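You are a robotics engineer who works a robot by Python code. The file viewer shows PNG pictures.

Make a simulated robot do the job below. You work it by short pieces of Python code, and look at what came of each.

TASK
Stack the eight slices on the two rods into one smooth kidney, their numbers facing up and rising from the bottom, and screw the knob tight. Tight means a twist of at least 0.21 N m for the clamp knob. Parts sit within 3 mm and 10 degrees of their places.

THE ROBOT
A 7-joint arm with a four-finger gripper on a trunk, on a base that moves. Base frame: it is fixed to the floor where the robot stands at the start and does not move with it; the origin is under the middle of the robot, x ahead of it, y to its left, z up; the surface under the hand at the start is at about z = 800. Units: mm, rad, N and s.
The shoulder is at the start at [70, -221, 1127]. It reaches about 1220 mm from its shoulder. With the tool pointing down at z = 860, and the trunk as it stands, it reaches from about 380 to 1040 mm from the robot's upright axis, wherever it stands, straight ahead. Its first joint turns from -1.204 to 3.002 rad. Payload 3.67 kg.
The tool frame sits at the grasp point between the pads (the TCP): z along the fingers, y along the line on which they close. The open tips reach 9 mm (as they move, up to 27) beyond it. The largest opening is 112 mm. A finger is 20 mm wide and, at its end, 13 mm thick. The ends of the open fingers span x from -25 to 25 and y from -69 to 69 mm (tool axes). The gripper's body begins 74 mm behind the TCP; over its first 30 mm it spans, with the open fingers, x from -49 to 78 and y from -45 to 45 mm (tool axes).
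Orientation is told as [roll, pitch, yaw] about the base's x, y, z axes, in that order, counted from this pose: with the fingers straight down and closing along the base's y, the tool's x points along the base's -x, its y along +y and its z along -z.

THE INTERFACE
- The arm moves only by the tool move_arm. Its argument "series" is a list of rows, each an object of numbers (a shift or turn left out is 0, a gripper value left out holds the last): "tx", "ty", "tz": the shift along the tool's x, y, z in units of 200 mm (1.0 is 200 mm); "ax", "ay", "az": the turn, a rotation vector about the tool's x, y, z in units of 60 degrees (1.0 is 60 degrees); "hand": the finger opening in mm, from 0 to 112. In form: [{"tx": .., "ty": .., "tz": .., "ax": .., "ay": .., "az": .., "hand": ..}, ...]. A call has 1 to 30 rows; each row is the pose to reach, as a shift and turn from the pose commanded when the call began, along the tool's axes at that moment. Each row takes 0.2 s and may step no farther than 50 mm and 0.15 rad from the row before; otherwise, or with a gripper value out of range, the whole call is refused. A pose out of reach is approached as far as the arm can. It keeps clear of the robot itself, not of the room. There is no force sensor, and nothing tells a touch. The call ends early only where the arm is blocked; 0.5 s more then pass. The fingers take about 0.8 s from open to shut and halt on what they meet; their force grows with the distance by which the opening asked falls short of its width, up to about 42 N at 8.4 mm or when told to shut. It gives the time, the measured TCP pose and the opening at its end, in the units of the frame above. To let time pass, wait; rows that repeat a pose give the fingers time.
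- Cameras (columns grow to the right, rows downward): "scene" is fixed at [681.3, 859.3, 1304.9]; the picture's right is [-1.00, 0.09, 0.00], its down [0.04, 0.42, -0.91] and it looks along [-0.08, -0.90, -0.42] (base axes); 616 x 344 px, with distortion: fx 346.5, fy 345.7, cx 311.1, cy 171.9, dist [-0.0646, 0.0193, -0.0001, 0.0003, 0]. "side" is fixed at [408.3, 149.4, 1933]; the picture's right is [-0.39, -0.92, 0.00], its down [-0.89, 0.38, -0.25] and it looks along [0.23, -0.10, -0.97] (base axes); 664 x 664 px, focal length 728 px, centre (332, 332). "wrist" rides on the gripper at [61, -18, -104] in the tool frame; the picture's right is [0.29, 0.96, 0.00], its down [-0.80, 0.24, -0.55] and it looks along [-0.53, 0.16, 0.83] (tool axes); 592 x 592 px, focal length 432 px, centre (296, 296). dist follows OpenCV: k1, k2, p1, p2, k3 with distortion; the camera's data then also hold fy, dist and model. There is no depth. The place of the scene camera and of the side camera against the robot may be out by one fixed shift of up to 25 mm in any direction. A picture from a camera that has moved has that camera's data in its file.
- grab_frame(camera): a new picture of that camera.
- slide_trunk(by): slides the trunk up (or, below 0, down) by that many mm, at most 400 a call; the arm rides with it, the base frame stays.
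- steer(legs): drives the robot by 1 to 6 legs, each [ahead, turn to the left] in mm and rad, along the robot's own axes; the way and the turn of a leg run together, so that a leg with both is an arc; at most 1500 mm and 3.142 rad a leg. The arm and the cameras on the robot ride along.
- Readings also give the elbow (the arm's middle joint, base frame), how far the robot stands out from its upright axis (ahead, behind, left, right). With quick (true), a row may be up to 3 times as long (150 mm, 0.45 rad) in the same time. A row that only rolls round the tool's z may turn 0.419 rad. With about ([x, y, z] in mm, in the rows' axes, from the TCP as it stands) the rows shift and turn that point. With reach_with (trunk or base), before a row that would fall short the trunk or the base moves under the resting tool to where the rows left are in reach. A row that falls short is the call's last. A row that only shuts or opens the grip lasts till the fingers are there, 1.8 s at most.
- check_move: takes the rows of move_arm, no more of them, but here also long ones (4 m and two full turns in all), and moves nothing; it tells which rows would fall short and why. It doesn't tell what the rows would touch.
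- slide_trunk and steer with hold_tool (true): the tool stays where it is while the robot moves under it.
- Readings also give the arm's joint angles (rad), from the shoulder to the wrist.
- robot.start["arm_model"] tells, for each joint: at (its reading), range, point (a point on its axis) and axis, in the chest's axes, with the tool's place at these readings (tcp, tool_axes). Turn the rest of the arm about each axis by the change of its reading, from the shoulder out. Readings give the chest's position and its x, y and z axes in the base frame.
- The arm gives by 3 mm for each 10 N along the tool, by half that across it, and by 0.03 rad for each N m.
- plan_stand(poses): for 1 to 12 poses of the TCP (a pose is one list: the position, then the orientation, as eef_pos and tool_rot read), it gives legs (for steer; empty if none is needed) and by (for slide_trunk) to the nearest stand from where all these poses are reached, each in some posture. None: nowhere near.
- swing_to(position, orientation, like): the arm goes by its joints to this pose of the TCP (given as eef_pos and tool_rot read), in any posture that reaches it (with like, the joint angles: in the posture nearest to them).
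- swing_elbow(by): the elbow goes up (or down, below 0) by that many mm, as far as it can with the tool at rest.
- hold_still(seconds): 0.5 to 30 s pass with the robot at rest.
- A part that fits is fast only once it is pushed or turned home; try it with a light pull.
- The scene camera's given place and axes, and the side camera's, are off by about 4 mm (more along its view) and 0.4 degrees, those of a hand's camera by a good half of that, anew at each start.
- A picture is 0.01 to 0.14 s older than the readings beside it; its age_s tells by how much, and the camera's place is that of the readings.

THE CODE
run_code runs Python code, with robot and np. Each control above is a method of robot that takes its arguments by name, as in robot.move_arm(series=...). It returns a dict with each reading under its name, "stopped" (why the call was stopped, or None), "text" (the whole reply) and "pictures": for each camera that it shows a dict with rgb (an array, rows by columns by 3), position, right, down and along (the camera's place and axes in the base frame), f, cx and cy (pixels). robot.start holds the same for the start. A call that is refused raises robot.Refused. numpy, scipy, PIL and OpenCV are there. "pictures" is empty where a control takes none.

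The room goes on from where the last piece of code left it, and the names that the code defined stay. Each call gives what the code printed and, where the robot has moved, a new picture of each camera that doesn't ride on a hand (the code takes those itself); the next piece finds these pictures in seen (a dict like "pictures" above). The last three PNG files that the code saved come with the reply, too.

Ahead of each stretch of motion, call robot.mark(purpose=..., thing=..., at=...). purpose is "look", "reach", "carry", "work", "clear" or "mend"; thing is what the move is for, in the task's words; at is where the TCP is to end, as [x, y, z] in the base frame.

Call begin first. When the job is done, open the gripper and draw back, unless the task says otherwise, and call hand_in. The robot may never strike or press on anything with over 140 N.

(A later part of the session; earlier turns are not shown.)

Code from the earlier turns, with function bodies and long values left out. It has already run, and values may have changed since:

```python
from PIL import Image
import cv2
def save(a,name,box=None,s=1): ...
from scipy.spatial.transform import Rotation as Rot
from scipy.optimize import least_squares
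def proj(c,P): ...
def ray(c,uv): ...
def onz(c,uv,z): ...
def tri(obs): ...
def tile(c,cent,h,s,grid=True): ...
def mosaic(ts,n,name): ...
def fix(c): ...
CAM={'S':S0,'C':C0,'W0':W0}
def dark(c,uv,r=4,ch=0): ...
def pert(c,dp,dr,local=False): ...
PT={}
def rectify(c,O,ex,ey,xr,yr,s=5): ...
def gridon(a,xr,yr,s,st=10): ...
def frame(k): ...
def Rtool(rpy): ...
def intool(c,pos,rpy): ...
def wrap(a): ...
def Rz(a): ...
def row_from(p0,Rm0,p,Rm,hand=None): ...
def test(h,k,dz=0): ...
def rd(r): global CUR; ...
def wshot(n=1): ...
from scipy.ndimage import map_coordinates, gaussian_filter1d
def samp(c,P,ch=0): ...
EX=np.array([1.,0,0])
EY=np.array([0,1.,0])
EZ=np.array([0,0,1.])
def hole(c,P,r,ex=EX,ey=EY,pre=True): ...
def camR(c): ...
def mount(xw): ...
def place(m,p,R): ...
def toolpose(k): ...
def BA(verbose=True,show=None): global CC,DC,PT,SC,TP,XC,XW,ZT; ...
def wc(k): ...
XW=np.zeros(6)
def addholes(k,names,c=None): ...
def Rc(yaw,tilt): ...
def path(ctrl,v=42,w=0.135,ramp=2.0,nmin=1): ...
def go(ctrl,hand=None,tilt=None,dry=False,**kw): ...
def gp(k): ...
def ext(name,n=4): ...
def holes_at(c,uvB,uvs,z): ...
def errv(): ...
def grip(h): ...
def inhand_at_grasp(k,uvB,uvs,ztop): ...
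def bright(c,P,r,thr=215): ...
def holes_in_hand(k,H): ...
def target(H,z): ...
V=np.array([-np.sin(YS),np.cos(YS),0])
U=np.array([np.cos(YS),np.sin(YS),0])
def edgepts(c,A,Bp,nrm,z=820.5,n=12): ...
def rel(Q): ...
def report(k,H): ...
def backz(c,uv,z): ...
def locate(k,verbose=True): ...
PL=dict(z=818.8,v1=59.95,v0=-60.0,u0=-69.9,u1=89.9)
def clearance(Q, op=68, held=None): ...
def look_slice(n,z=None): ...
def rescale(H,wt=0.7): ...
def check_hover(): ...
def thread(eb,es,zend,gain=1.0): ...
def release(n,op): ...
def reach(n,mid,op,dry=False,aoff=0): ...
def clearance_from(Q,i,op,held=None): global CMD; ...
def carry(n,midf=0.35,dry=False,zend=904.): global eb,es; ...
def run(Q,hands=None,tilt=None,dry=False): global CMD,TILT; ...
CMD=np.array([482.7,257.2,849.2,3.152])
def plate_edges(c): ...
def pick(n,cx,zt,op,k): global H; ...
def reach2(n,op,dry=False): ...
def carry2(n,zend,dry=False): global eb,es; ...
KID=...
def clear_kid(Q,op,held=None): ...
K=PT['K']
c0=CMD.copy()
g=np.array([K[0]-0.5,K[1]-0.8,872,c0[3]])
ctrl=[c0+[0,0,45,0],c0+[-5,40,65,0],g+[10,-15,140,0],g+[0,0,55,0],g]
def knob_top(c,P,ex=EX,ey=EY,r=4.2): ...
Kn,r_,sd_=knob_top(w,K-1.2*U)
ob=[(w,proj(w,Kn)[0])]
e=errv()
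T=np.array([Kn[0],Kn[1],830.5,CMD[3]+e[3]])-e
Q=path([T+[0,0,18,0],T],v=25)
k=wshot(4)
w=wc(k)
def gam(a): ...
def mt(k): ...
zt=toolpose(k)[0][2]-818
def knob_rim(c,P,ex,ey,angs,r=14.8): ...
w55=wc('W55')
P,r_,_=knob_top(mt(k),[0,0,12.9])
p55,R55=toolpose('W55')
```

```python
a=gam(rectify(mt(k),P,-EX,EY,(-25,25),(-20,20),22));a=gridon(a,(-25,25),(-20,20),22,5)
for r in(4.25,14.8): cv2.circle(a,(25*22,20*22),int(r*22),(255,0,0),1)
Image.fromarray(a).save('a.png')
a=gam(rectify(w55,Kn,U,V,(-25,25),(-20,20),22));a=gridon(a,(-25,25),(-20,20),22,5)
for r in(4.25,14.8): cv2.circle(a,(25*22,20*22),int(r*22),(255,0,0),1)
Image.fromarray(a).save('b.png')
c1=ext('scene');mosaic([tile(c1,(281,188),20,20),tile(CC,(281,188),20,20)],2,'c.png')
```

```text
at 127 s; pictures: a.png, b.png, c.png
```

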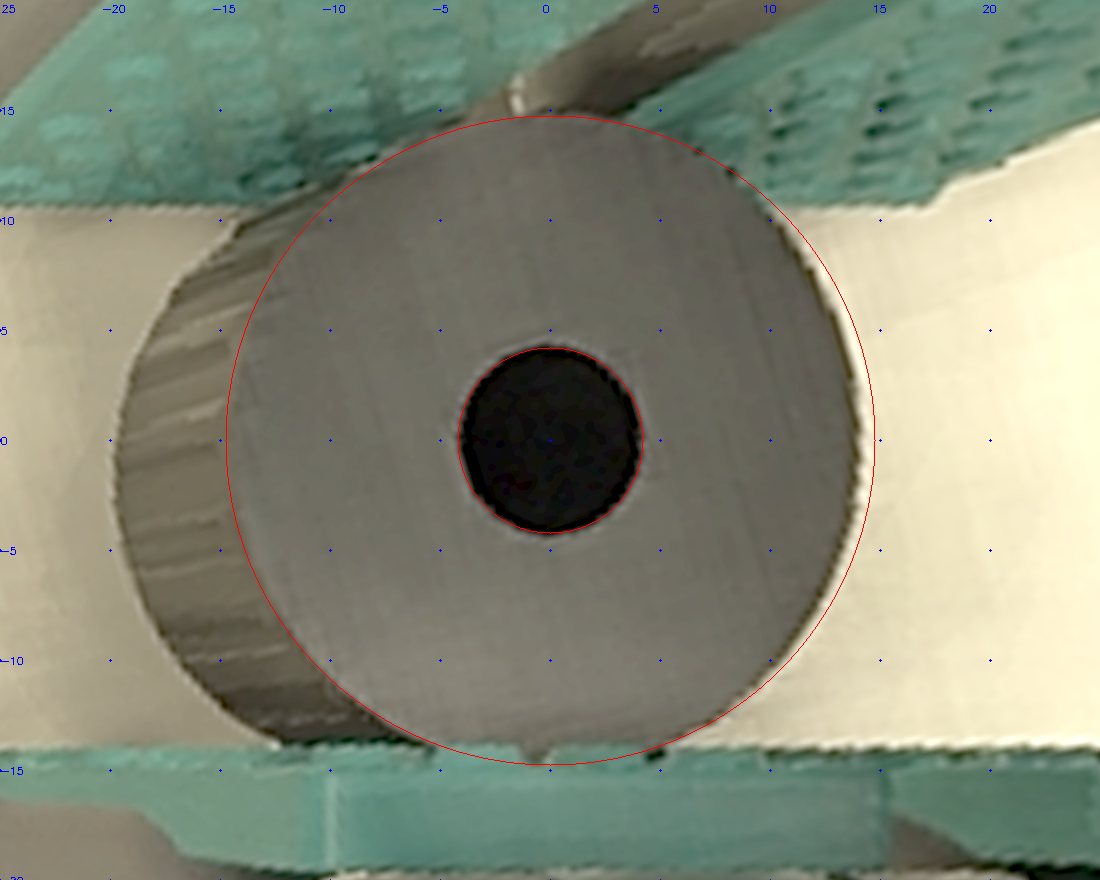

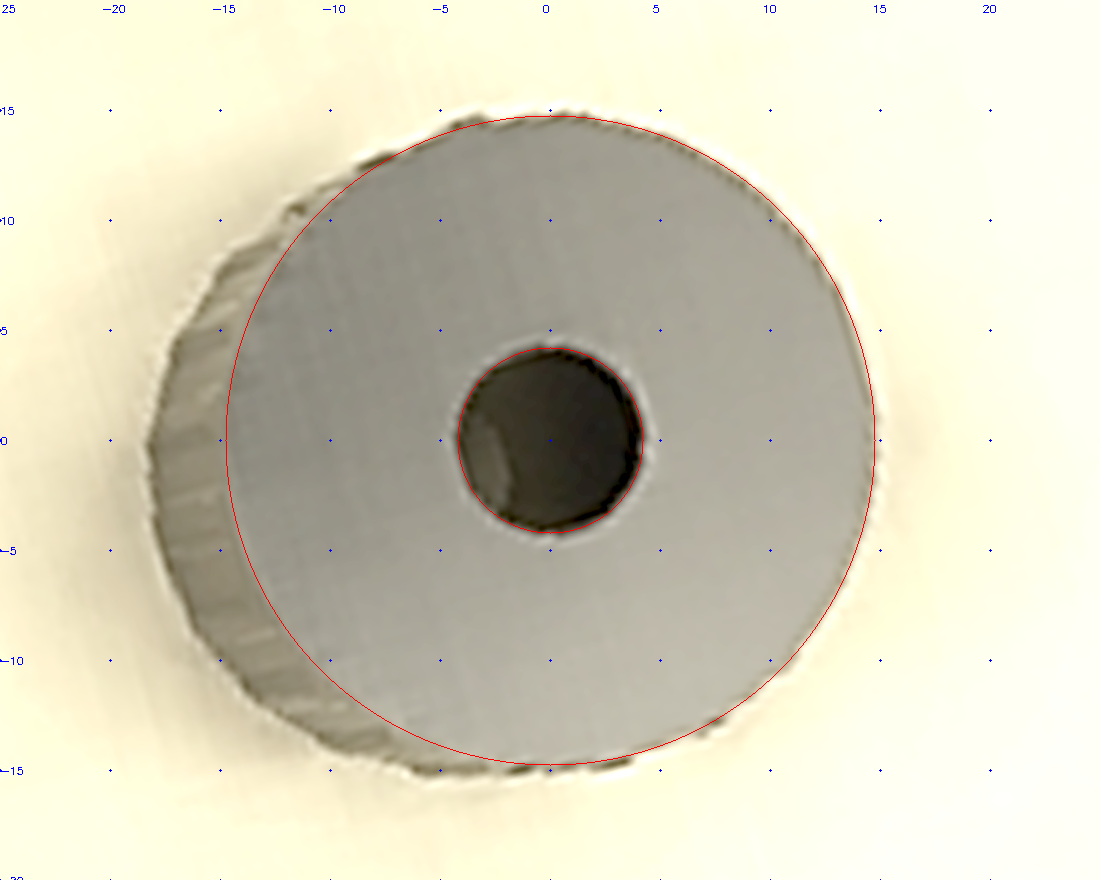

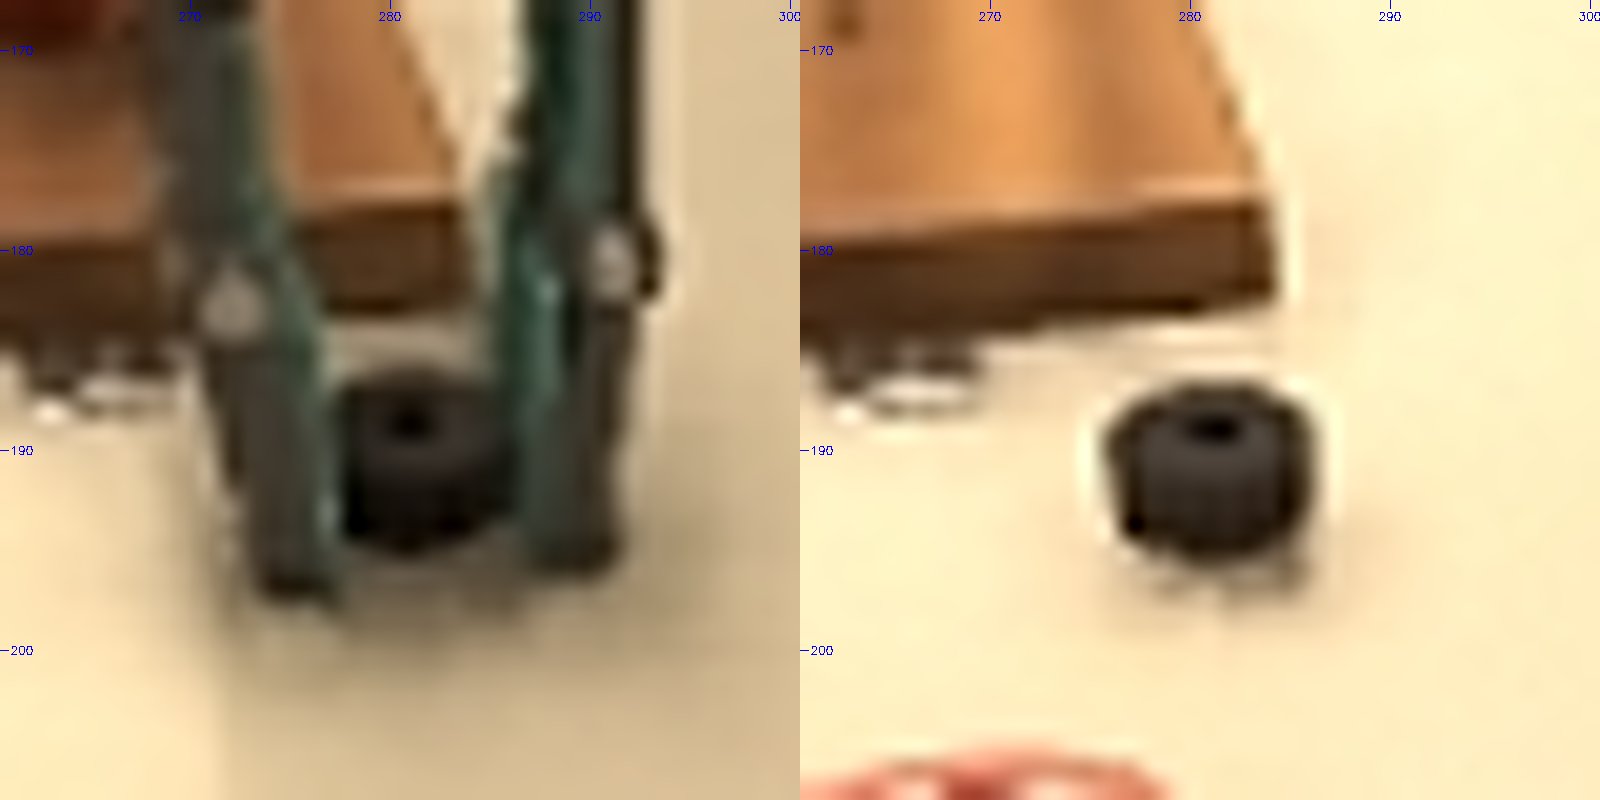

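```python
def circ_edges(c,P,ex,ey,r,angs,w_=1.4,sign=1,sm=3):
    th=np.radians(angs);D=np.cos(th)[:,None]*ex+np.sin(th)[:,None]*ey;rr=np.linspace(r-w_,r+w_,57)
    Ps=np.array(P)+D[:,None,:]*rr[None,:,None]
    g=samp(c,Ps,None) if sign>0 else (samp(c,Ps,0)-samp(c,Ps,2))*3+0.0
    dg=np.gradient(gaussian_filter1d(g,sm,axis=1,mode='nearest'),axis=1);j=dg[:,3:-3].argmax(1)+3
    return proj(c,Ps[np.arange(len(th)),j])
def knob_pose(c,P0,n0,ex,Rr=14.8,hb=13.3,rh=4.28,free=False,far=(-50,31),near=(150,221),show=None,usehole=True):
    x=np.r_[P0,0,0,Rr,hb,rh].astype(float);ey=np.cross(n0,ex)
    def axes(x):
        n=n0+x[3]*ex+x[4]*ey;n=n/np.linalg.norm(n);a=ex-(ex@n)*n;a/=np.linalg.norm(a);return a,np.cross(n,a),n
    for it in range(4):
        a,b,n=axes(x);w_=1.5 if it<2 else 0.9
        E=[(circ_edges(c,x[:3],a,b,x[5],np.arange(*far,2),w_),0,5,1.),(circ_edges(c,x[:3]-x[6]*n,a,b,x[5],np.arange(*near,2),w_),1,5,0.6),(circ_edges(c,x[:3],a,b,x[5],np.arange(*near,2),w_,-1,4),0,5,0.5)]
        if usehole: E.append((circ_edges(c,x[:3],a,b,x[7],np.arange(0,360,6),w_),0,7,1.))
        def f(x):
            a,b,n=axes(x);r=[]
            for uv,lo,ri,wt in E:
                C=x[:3]-lo*x[6]*n;d=((uv[:,:1]-c['cx'])/c['f'])*c['right']+((uv[:,1:]-c['cy'])/c['f'])*c['down']+c['along']
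                X=c['position']+d*(((C-c['position'])@n)/(d@n))[:,None];r.append((np.linalg.norm(X-C,axis=1)-x[ri])*wt/0.1)
            if free: r.append([(x[2]-P0[2])/0.01,x[3]/1e-4,x[4]/1e-4])
            else: r.append([(x[5]-Rr)/0.005,(x[6]-hb)/0.05,(x[7]-rh)/0.02,(x[2]-P0[2])/3])
            return np.concatenate(r)
        s=least_squares(f,x,loss='soft_l1');x=s.x
    sd=np.sqrt(np.diag(np.linalg.pinv(s.jac.T@s.jac)))
    print('knob',x[:3],'tilt deg',np.degrees(x[3:5]),'+-',np.degrees(sd[3:5]),sd[:3],'R,h,r',x[5:],'rms',round(np.std(s.fun)*0.1,3))
    if show:
        cen=proj(c,x[:3])[0];h=70;S=7;t=gam(tile(c,cen,h,S,False));x0=int(round(cen[0]))-h;y0=int(round(cen[1]))-h
        for uv,_,_,_ in E:
            for u in uv: cv2.circle(t,(int((u[0]-x0+.5)*S),int((u[1]-y0+.5)*S)),2,(255,0,0),-1)
        Image.fromarray(t).save(show)
    return x[:3],axes(x)[2],x[5:]
p_,n_,g_=knob_pose(w55,Kn,EZ,U,free=True,far=(-60,80),near=(150,240),show='b.png')
KG=dict(Rr=g_[0],hb=g_[1],rh=g_[2])
knob_pose(w55,Kn,EZ,U,far=(-60,80),near=(150,240),**KG)
KP,KN,_=knob_pose(mt(k),P,-EZ,-EX,show='a.png',far=(-50,35),near=(150,221),**KG);print(KP,KN,KP-18*KN)
```

```text
knob [683.62 -37.58 818.11] tilt deg [0. 0.] +- [0.01 0.01] [0.02 0.02 0.01] R,h,r [14.82 13.01  4.3 ] rms 0.073
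knob [683.63 -37.59 818.16] tilt deg [0.16 0.04] +- [0.18 0.27] [0.03 0.06 0.15] R,h,r [14.82 13.    4.3 ] rms 0.07
knob [ 1.3  -0.09 12.54] tilt deg [ 3.99 -0.12] +- [0.17 0.28] [0.07 0.03 0.15] R,h,r [14.82 13.01  4.31] rms 0.06
[ 1.3  -0.09 12.54] [-0.07 -0.   -1.  ] [ 2.54 -0.06 30.5 ]
at 127 s; pictures: b.png, a.png
```

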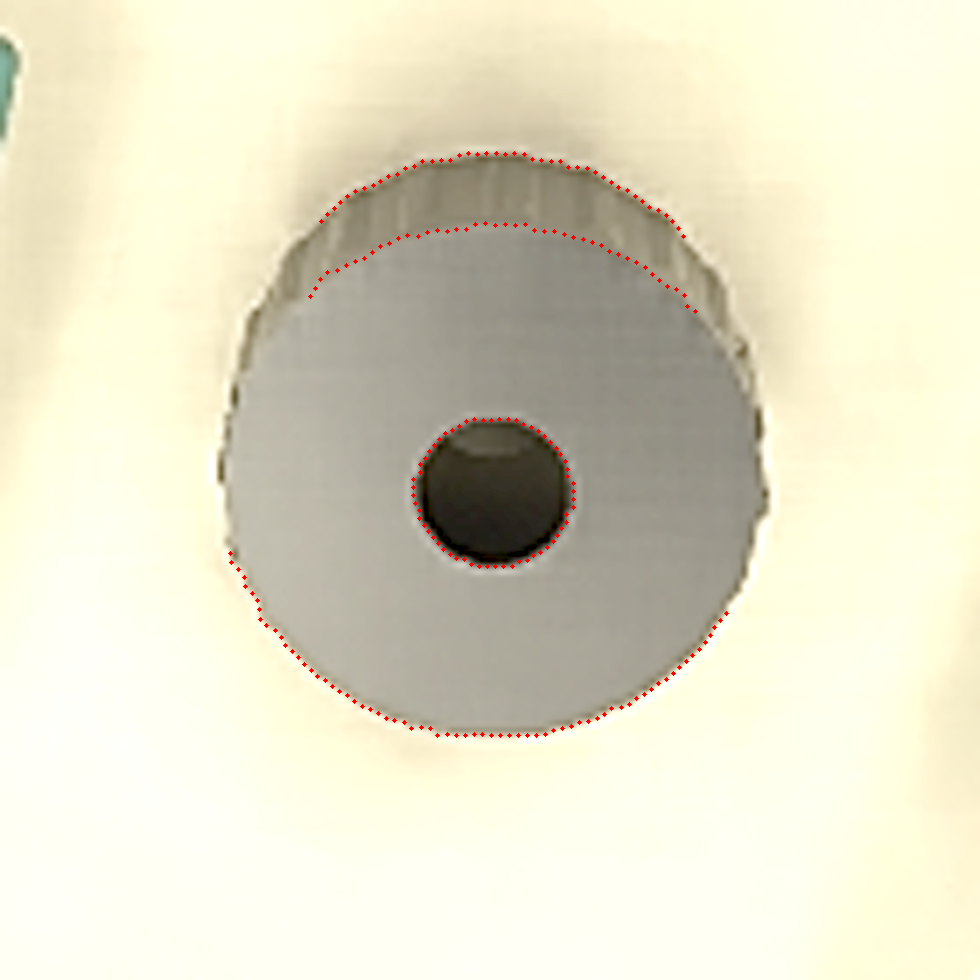

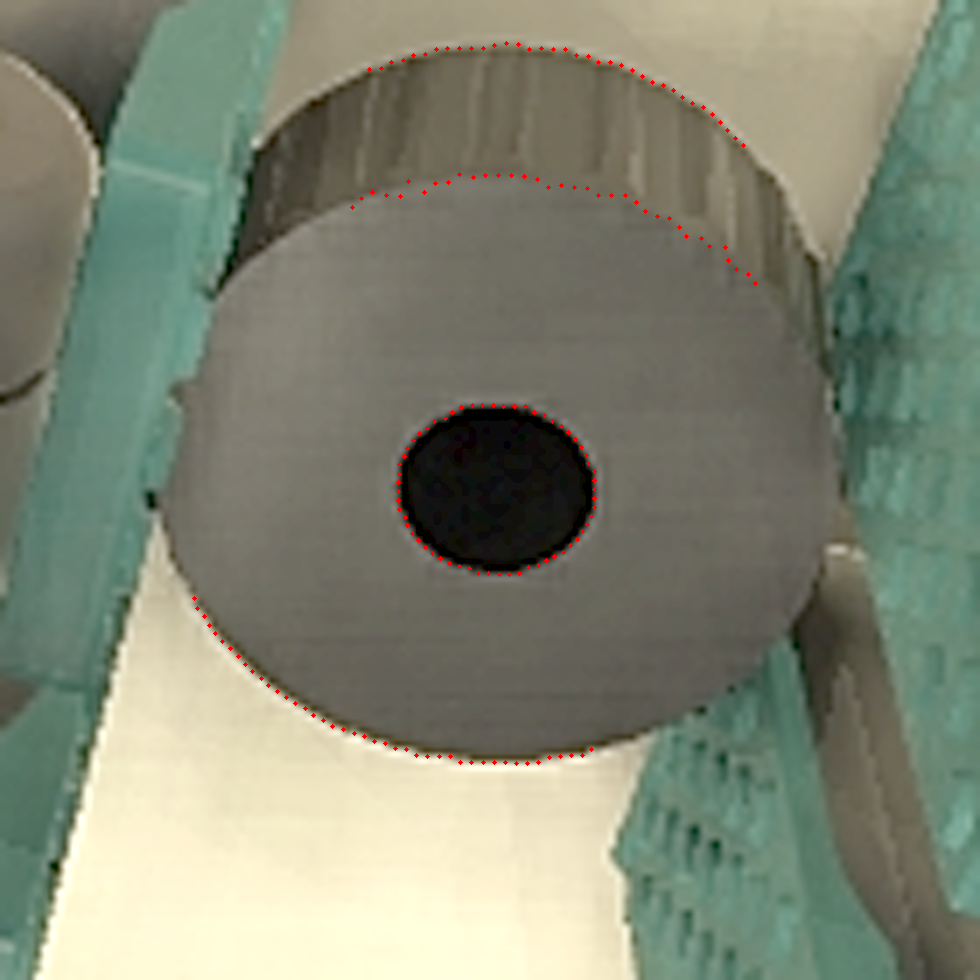

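```python
robot.mark(purpose='mend',thing='clamp knob',at=[float(CMD[0]),float(CMD[1]),float(CMD[2])])
grip(36)
k=wshot(4)
KP,KN,_=knob_pose(mt(k),np.array([2.2,0,12.8]),-EZ,-EX,show='a.png',far=(-50,35),near=(150,221),**KG);print(KP,KN,KP-18*KN)
```

```text
t 127.3 pos [682.8, -35.6, 829.3] rot [0.002, 0.002, 1.702] w 35.7 q [ 2.28  0.93  0.52  2.13 -1.44 -0.99 -0.32] stopped None
  err [ 0.23  2.4  -1.1 ] 0.0017 rows 1
knob [ 2.66 -0.59 12.35] tilt deg [0.06 0.26] +- [0.17 0.3 ] [0.07 0.03 0.14] R,h,r [14.82 13.    4.31] rms 0.053
[ 2.66 -0.59 12.35] [-0.  0. -1.] [ 2.68 -0.67 30.35]
at 127 s; pictures: scene, side, a.png
```

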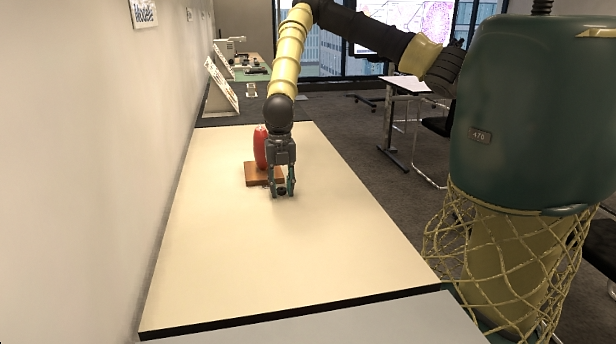

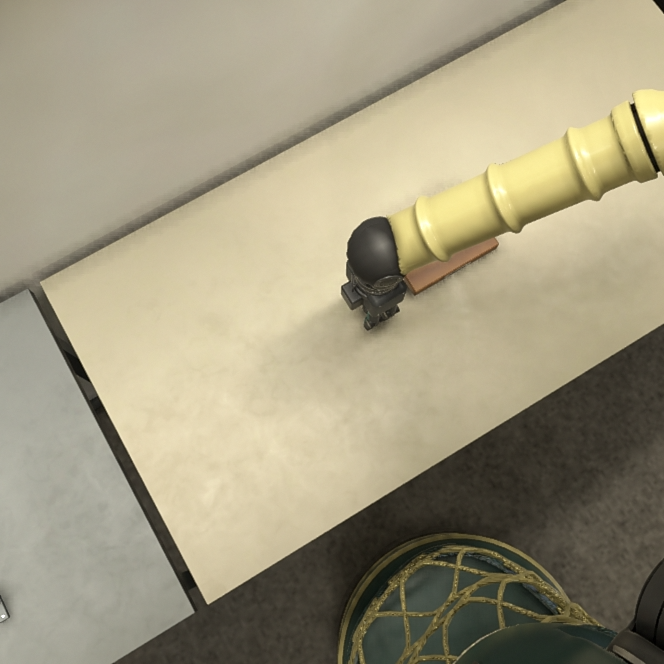

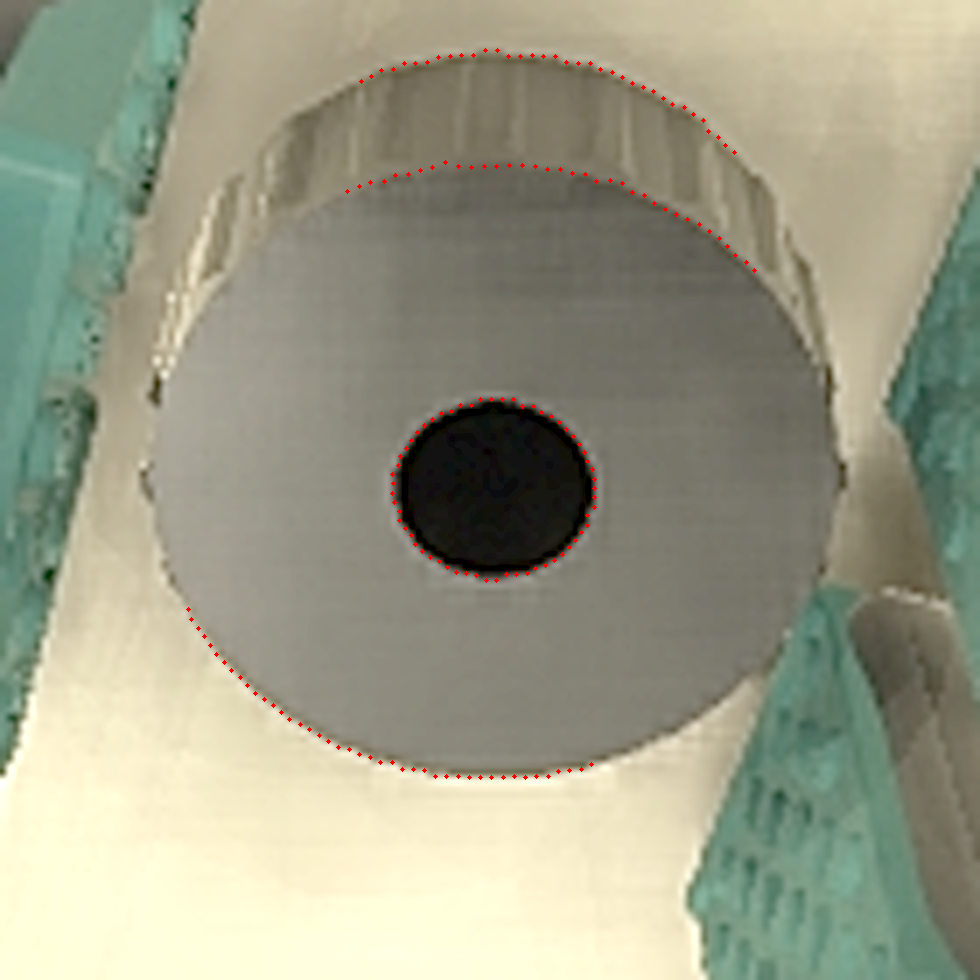

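```python
def shift_tool(dx,dy,dz=0):
    v=Rtool([0,0,CMD[3]])@np.array([dx,dy,dz]);return CMD+np.r_[v,0]
run([shift_tool(KP[0],KP[1])])
k=wshot(3)
KP,KN,_=knob_pose(mt(k),np.array([0.5,0,12.6]),-EZ,-EX,far=(-50,35),near=(150,221),**KG)
if np.hypot(*KP[:2])<0.8:
    grip(22.5);k=wshot(4)
    KP,KN,_=knob_pose(mt(k),KP,-EZ,-EX,show='a.png',far=(-50,35),near=(150,221),**KG);print(KP,KN,KP-18*KN)
```

```text
t 128.1 pos [684.4, -40.1, 830.7] rot [0.002, 0.002, 1.702] w 35.7 q [ 2.28  0.93  0.51  2.13 -1.44 -0.99 -0.33] stopped None
  err [0.9  0.46 0.3 ] 0.0017 rows 1
knob [ 0.13  0.22 12.54] tilt deg [-0.13  0.1 ] +- [0.17 0.3 ] [0.07 0.03 0.14] R,h,r [14.82 13.01  4.3 ] rms 0.056
t 129.2 pos [684.5, -39.9, 830.8] rot [0.002, 0.0, 1.702] w 28.0 q [ 2.28  0.93  0.51  2.13 -1.44 -0.99 -0.33] stopped None
  err [1.   0.66 0.4 ] 0.0017 rows 1
knob [ 0.01  0.18 12.13] tilt deg [-0.48  1.14] +- [0.17 0.31] [0.07 0.03 0.14] R,h,r [14.82 13.    4.3 ] rms 0.068
[ 0.01  0.18 12.13] [ 0.01  0.02 -1.  ] [-0.14 -0.18 30.13]
at 129 s; pictures: scene, side, a.png
```

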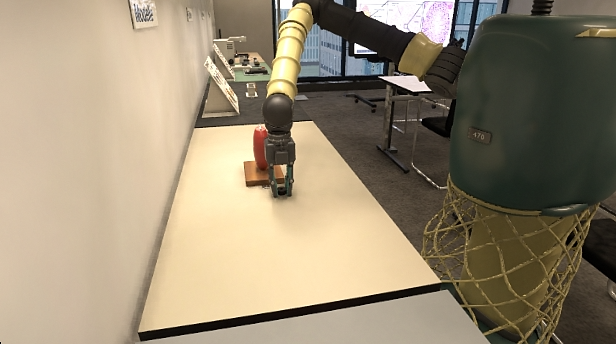

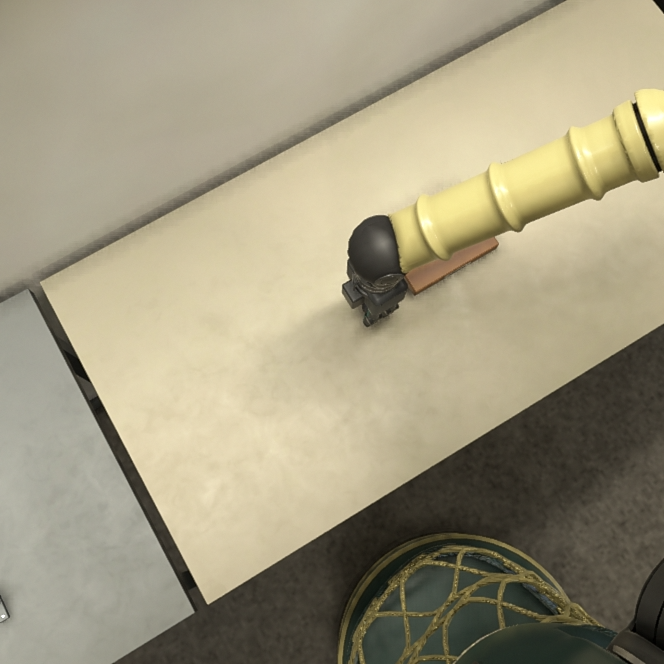

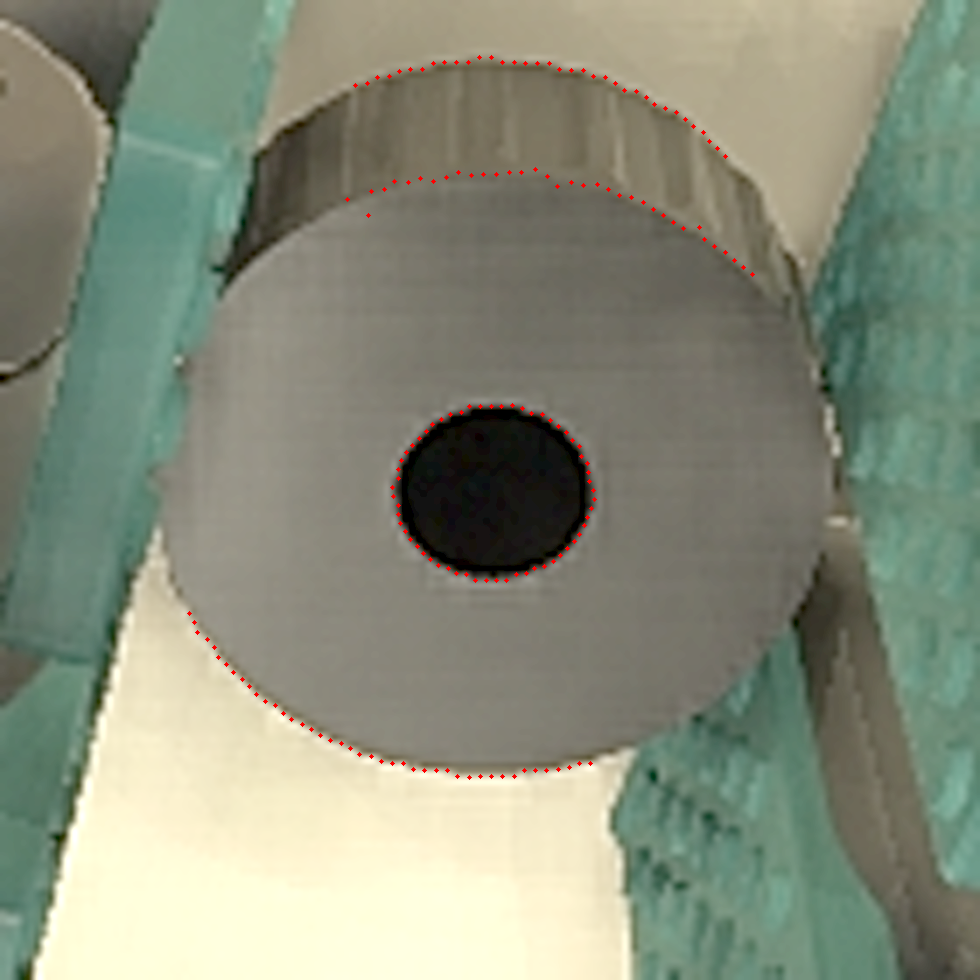

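```python
KB=np.array([0,0,30.4])
T=np.array([PT['RT'][0],PT['RT'][1],1007,CMD[3]])-np.array([0.5,0.7,0.5,0]);c0=CMD.copy();D=T-c0
ctrl=[c0+[0,0,90,0],[c0[0]+D[0]*0.15,c0[1]+D[1]*0.15,1020,c0[3]],[c0[0]+D[0]*0.95,c0[1]+D[1]*0.95,1042,c0[3]],T+[0,0,22,0],T]
Q=path(ctrl);print(Q,clear_kid(Q,28,31));go(ctrl,dry=True)
robot.mark(purpose='carry',thing='clamp knob',at=[float(T[0]),float(T[1]),1000.])
go(ctrl)
k=wshot(4);save(CAM[k]['rgb'],'w.png',s=1.5);p,R=locate(k);print(p+R@KB-PT['RT'],p-CMD[:3],R[:,2]*1000)
KP2,KN2,_=knob_pose(mt(k),KP,-EZ,-EX,show='a.png',far=(-50,35),near=(150,221),**KG)
```

```text
[[ 683.52  -40.62  840.67    1.7 ]
 [ 683.86  -41.49  871.47    1.7 ]
 [ 685.28  -45.04  912.36    1.7 ]
 [ 688.54  -53.27  952.42    1.7 ]
 [ 695.22  -70.06  989.11    1.7 ]
 [ 706.53  -98.54 1016.03    1.7 ]
 [ 720.64 -134.06 1030.69    1.7 ]
 [ 735.68 -171.93 1034.81    1.7 ]
 [ 743.27 -191.04 1016.75    1.7 ]
 [ 743.44 -191.47 1006.5     1.7 ]] [22.86 37.72 62.14 55.91 50.91 45.88 40.13 28.2  12.4   3.06]
10 every row is in reach
t 131.7 pos [744.3, -190.8, 1007.8] rot [0.002, 0.002, 1.702] w 28.0 q [ 2.71  1.26  0.46  2.02 -1.31 -1.47 -0.7 ] stopped None
  err [0.86 0.67 1.3 ] 0.0017 rows 10
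W60 shift [-0.49  0.06  0.44 -0.04  0.02  2.06] {'u0': (61, 0.01), 'v0': (53, 0.0), 'v1': (42, -0.0)} sd 0.09
[-0.21  0.01  5.4 ] [0.36 0.73 1.74] [   -2.51    -0.66 -1000.  ]
knob [-0.07  0.21 12.33] tilt deg [-0.43  1.29] +- [0.18 0.32] [0.08 0.03 0.15] R,h,r [14.82 13.    4.31] rms 0.109
at 132 s; pictures: scene, side, w.png, a.png
```

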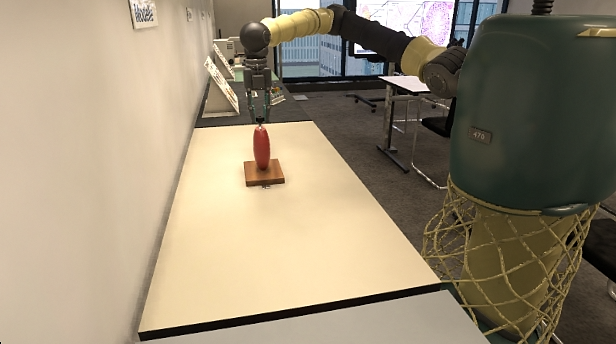

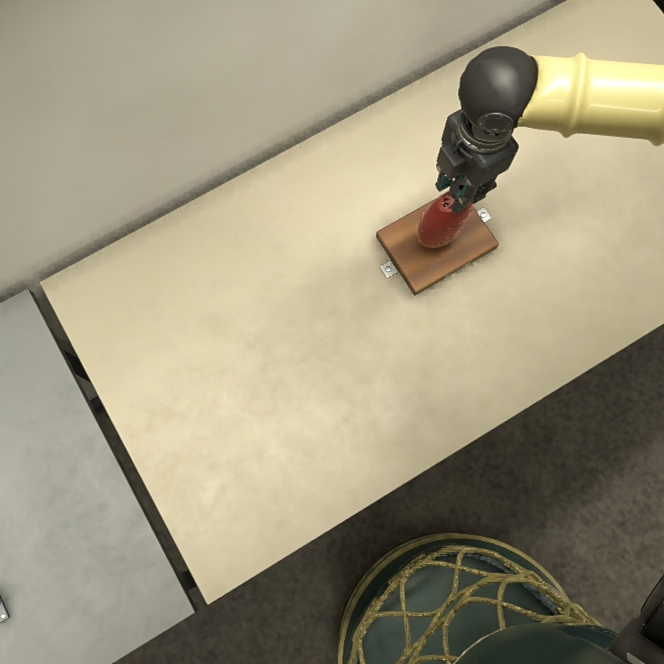

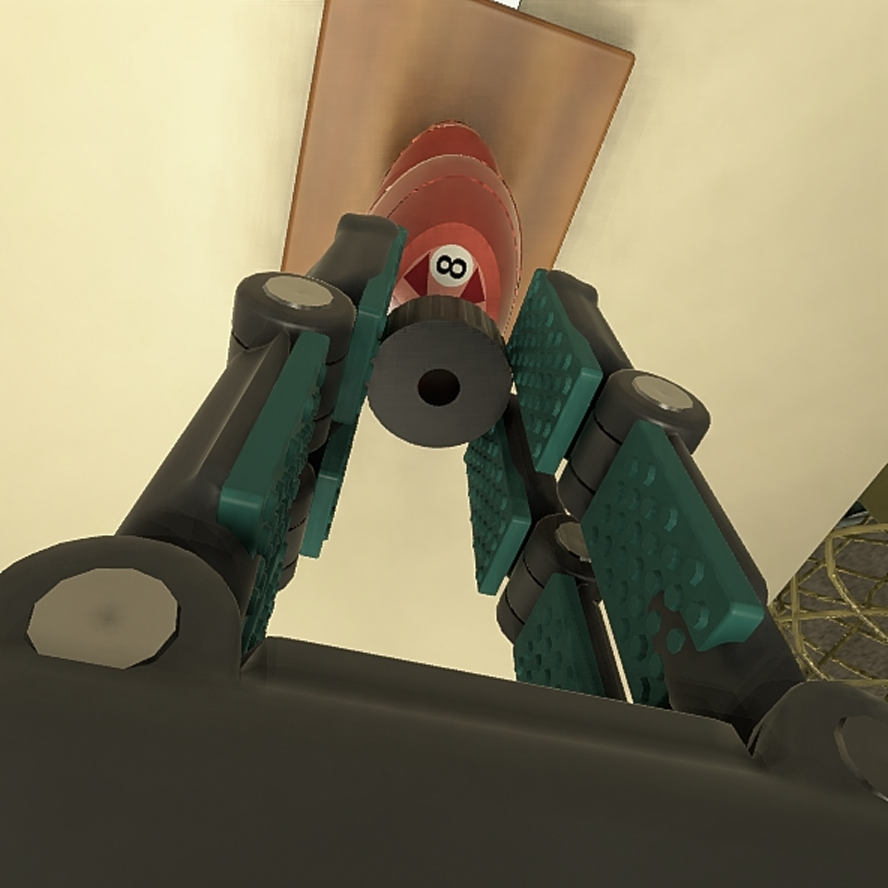

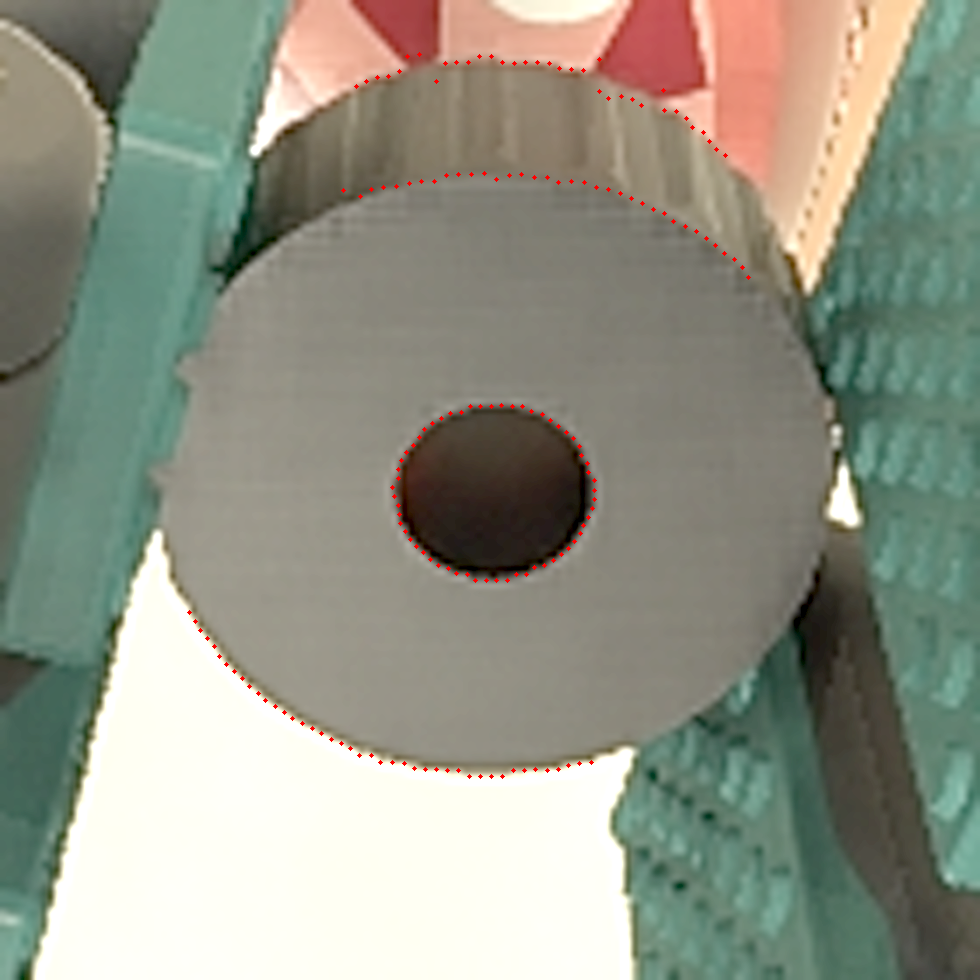

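```python
def locate(k,verbose=True,zs=3.0):
    p,R=toolpose(k);m=mount(XW);E=plate_edges(wc(k));uv=np.array([e[1] for e in E]);isv=np.array([e[0][0]=='v' for e in E]);val=np.array([PL[e[0]] for e in E])
    def res(x):
        c=place(m,p+x[:3],Rot.from_rotvec(x[3:]/1000).as_matrix()@R);q=rel(backz(c,uv,PL['z']))
        return np.where(isv,q[:,1],q[:,0])-val
    s=least_squares(lambda x:np.r_[res(x)/0.4,x[:3]/[2,2,zs],x[3:]/[1,1,3]],np.zeros(6),loss='soft_l1')
    r=res(s.x)
    if verbose: print(k,'shift',s.x,{n:(int(sum(e[0]==n for e in E)),round(float(np.median(r[[e[0]==n for e in E]])),2)) for n in sorted({e[0] for e in E})},'sd',round(np.std(r),2))
    return p+s.x[:3],Rot.from_rotvec(s.x[3:]/1000).as_matrix()@R
p0_,_=locate(k);z0_=CMD[2];KH=k
robot.mark(purpose='work',thing='clamp knob',at=[float(CMD[0]),float(CMD[1]),float(CMD[2]-9.5)])
T=CMD+[0.15,-0.1,0,0]
run([T+[0,0,-3,0],T+[0,0,-5.5,0],T+[0,0,-7.5,0],T+[0,0,-9.5,0]])
k=wshot(4);save(CAM[k]['rgb'],'w.png',s=1.5);p,R=locate(k);print(p+R@KB-PT['RT'],'moved',p-p0_,'cmd',CMD[2]-z0_)
KP2,KN2,_=knob_pose(mt(k),KP,-EZ,-EX,show='a.png',far=(-50,35),near=(150,221),**KG);print(CUR['text'])
```

```text
W60 shift [-0.5   0.09  0.5  -0.03  0.02  2.76] {'u0': (61, 0.01), 'v0': (53, -0.0), 'v1': (42, -0.01)} sd 0.09
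t 133.1 pos [744.6, -189.7, 995.4] rot [0.003, 0.002, 1.702] w 28.0 q [ 2.7   1.26  0.46  2.02 -1.32 -1.45 -0.7 ] stopped None
  err [ 1.01  1.87 -1.6 ] 0.0017 rows 4
W61 shift [-0.09 -0.89  2.56 -0.07 -0.    0.91] {'u0': (61, -0.0), 'v0': (51, 0.01), 'v1': (41, -0.0)} sd 0.08
[ 0.44  0.14 -4.88] moved [  0.71   0.13 -10.34] cmd -9.5
knob [ 0.07  0.17 12.02] tilt deg [-0.13  1.51] +- [0.21 0.34] [0.09 0.03 0.18] R,h,r [14.82 13.    4.31] rms 0.122
time_s: 133.1
eef_pos: [744.6, -189.7, 995.4]
tool_rot: [0.003, 0.002, 1.702]
width: 28.0
joint angles: [2.7, 1.265, 0.456, 2.019, -1.321, -1.452, -0.702]
elbow: [456.9, -571.3, 1268.8]
joints allow a turn about the tool's z of: [5.411, -2.269]
trunk travel left (down, up): [-575.0, 265.0]
robot x, y, heading: [-0.3, 0.2, 0.438]
stands out: [652.0, 280.0, 300.0, 806.0]
chest position: [0.4, -1.0, 1126.1]
chest axes: [[0.9066, 0.422, -0.0002], [-0.422, 0.9066, 0.0008], [0.0005, -0.0007, 1.0]]
at 133 s; pictures: scene, side, w.png, a.png
```

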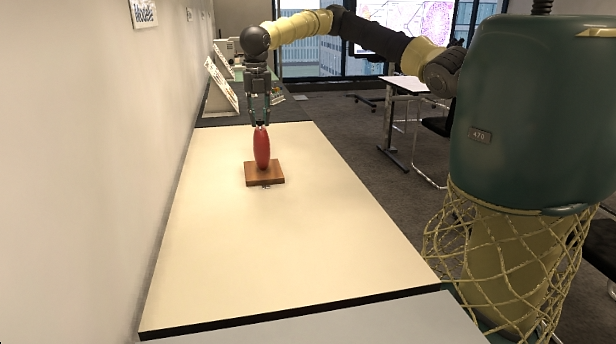

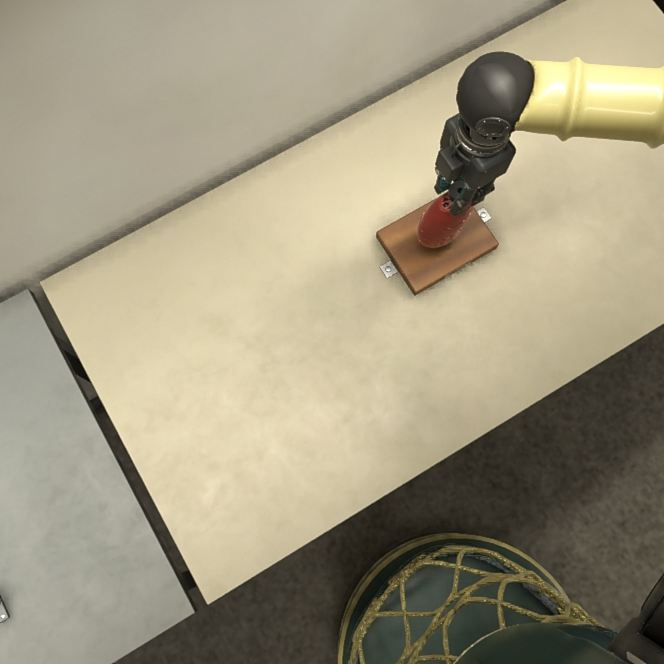

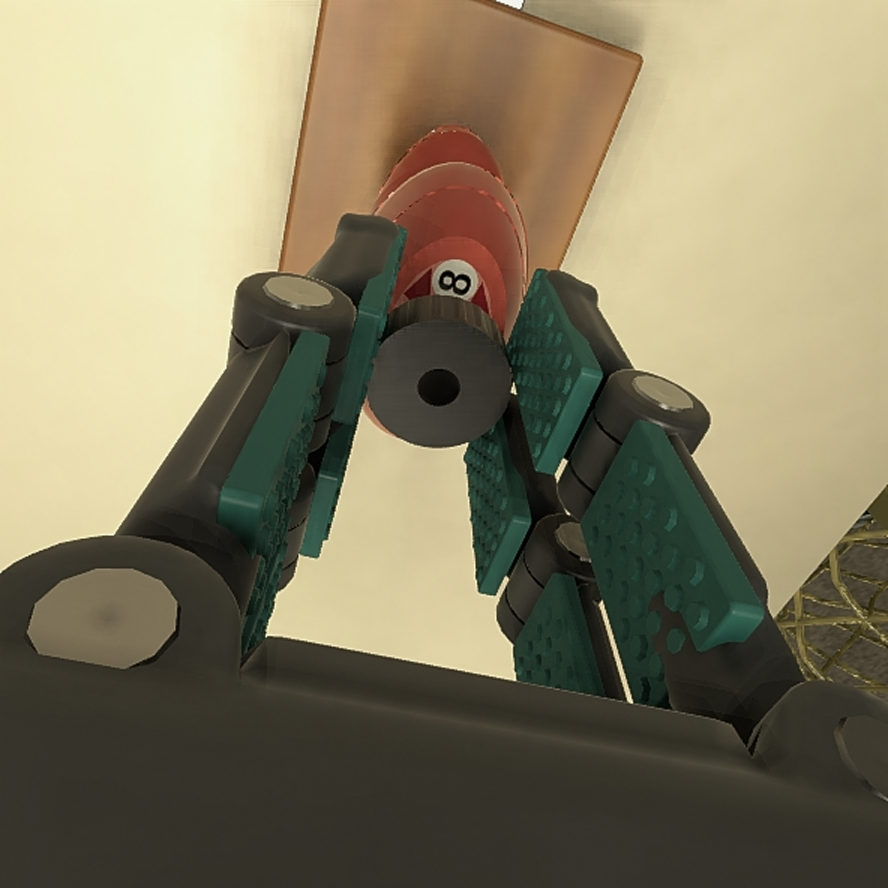

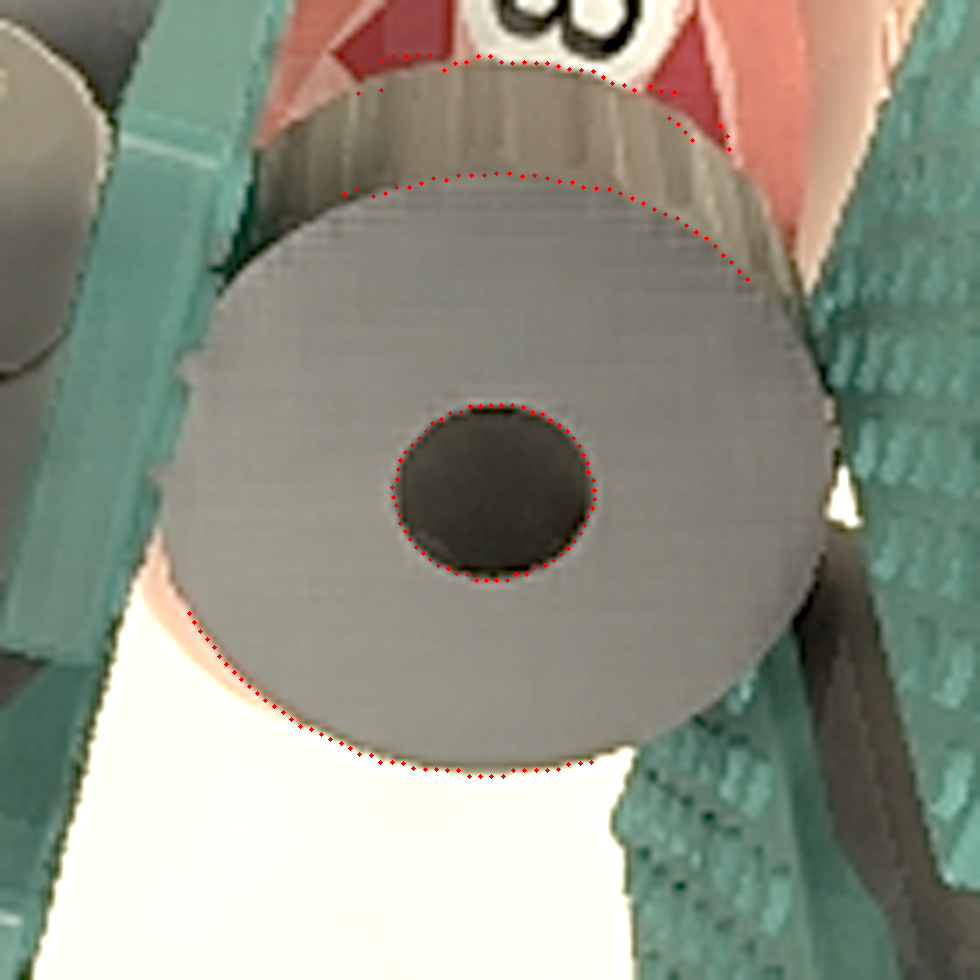

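```python
def state(lbl=''):
    global k,p,R
    k=wshot(4);save(CAM[k]['rgb'],'w.png',s=1.5);p,R=locate(k);yw=np.arctan2(-R[1,0],-R[0,0])
    kt,r_,_=knob_top(mt(k),KP)
    print(lbl,'knob bottom-tip',p+R@KB-PT['RT'],'true-cmd',p-CMD[:3],'yaw err',round(wrap(yw-CMD[3]),4),'knob in hand',kt,round(r_,2))
    Image.fromarray(gam(tile(mt(k),(292,245),80,6))).save('a.png')
T=CMD+[-0.15,0,0,0]
run([T+[0,0,-2,0],T+[0,0,-4,0]]);state()
```

```text
t 133.8 pos [744.8, -190.4, 992.1] rot [0.008, 0.0, 1.703] w 27.4 q [ 2.7   1.26  0.45  2.02 -1.32 -1.45 -0.7 ] stopped None
  err [ 1.36  1.17 -0.9 ] 0.0027 rows 2
W62 shift [-0.19 -1.03  1.28 -0.06  0.    0.59] {'u0': (61, 0.01), 'v0': (50, -0.01), 'v1': (40, 0.0)} sd 0.08
 knob bottom-tip [ 0.42 -0.68 -9.46] true-cmd [1.16 0.14 0.38] yaw err 0.0029 knob in hand [-0.23 -0.11 12.13] 4.29
at 134 s; pictures: scene, side, w.png, a.png
```

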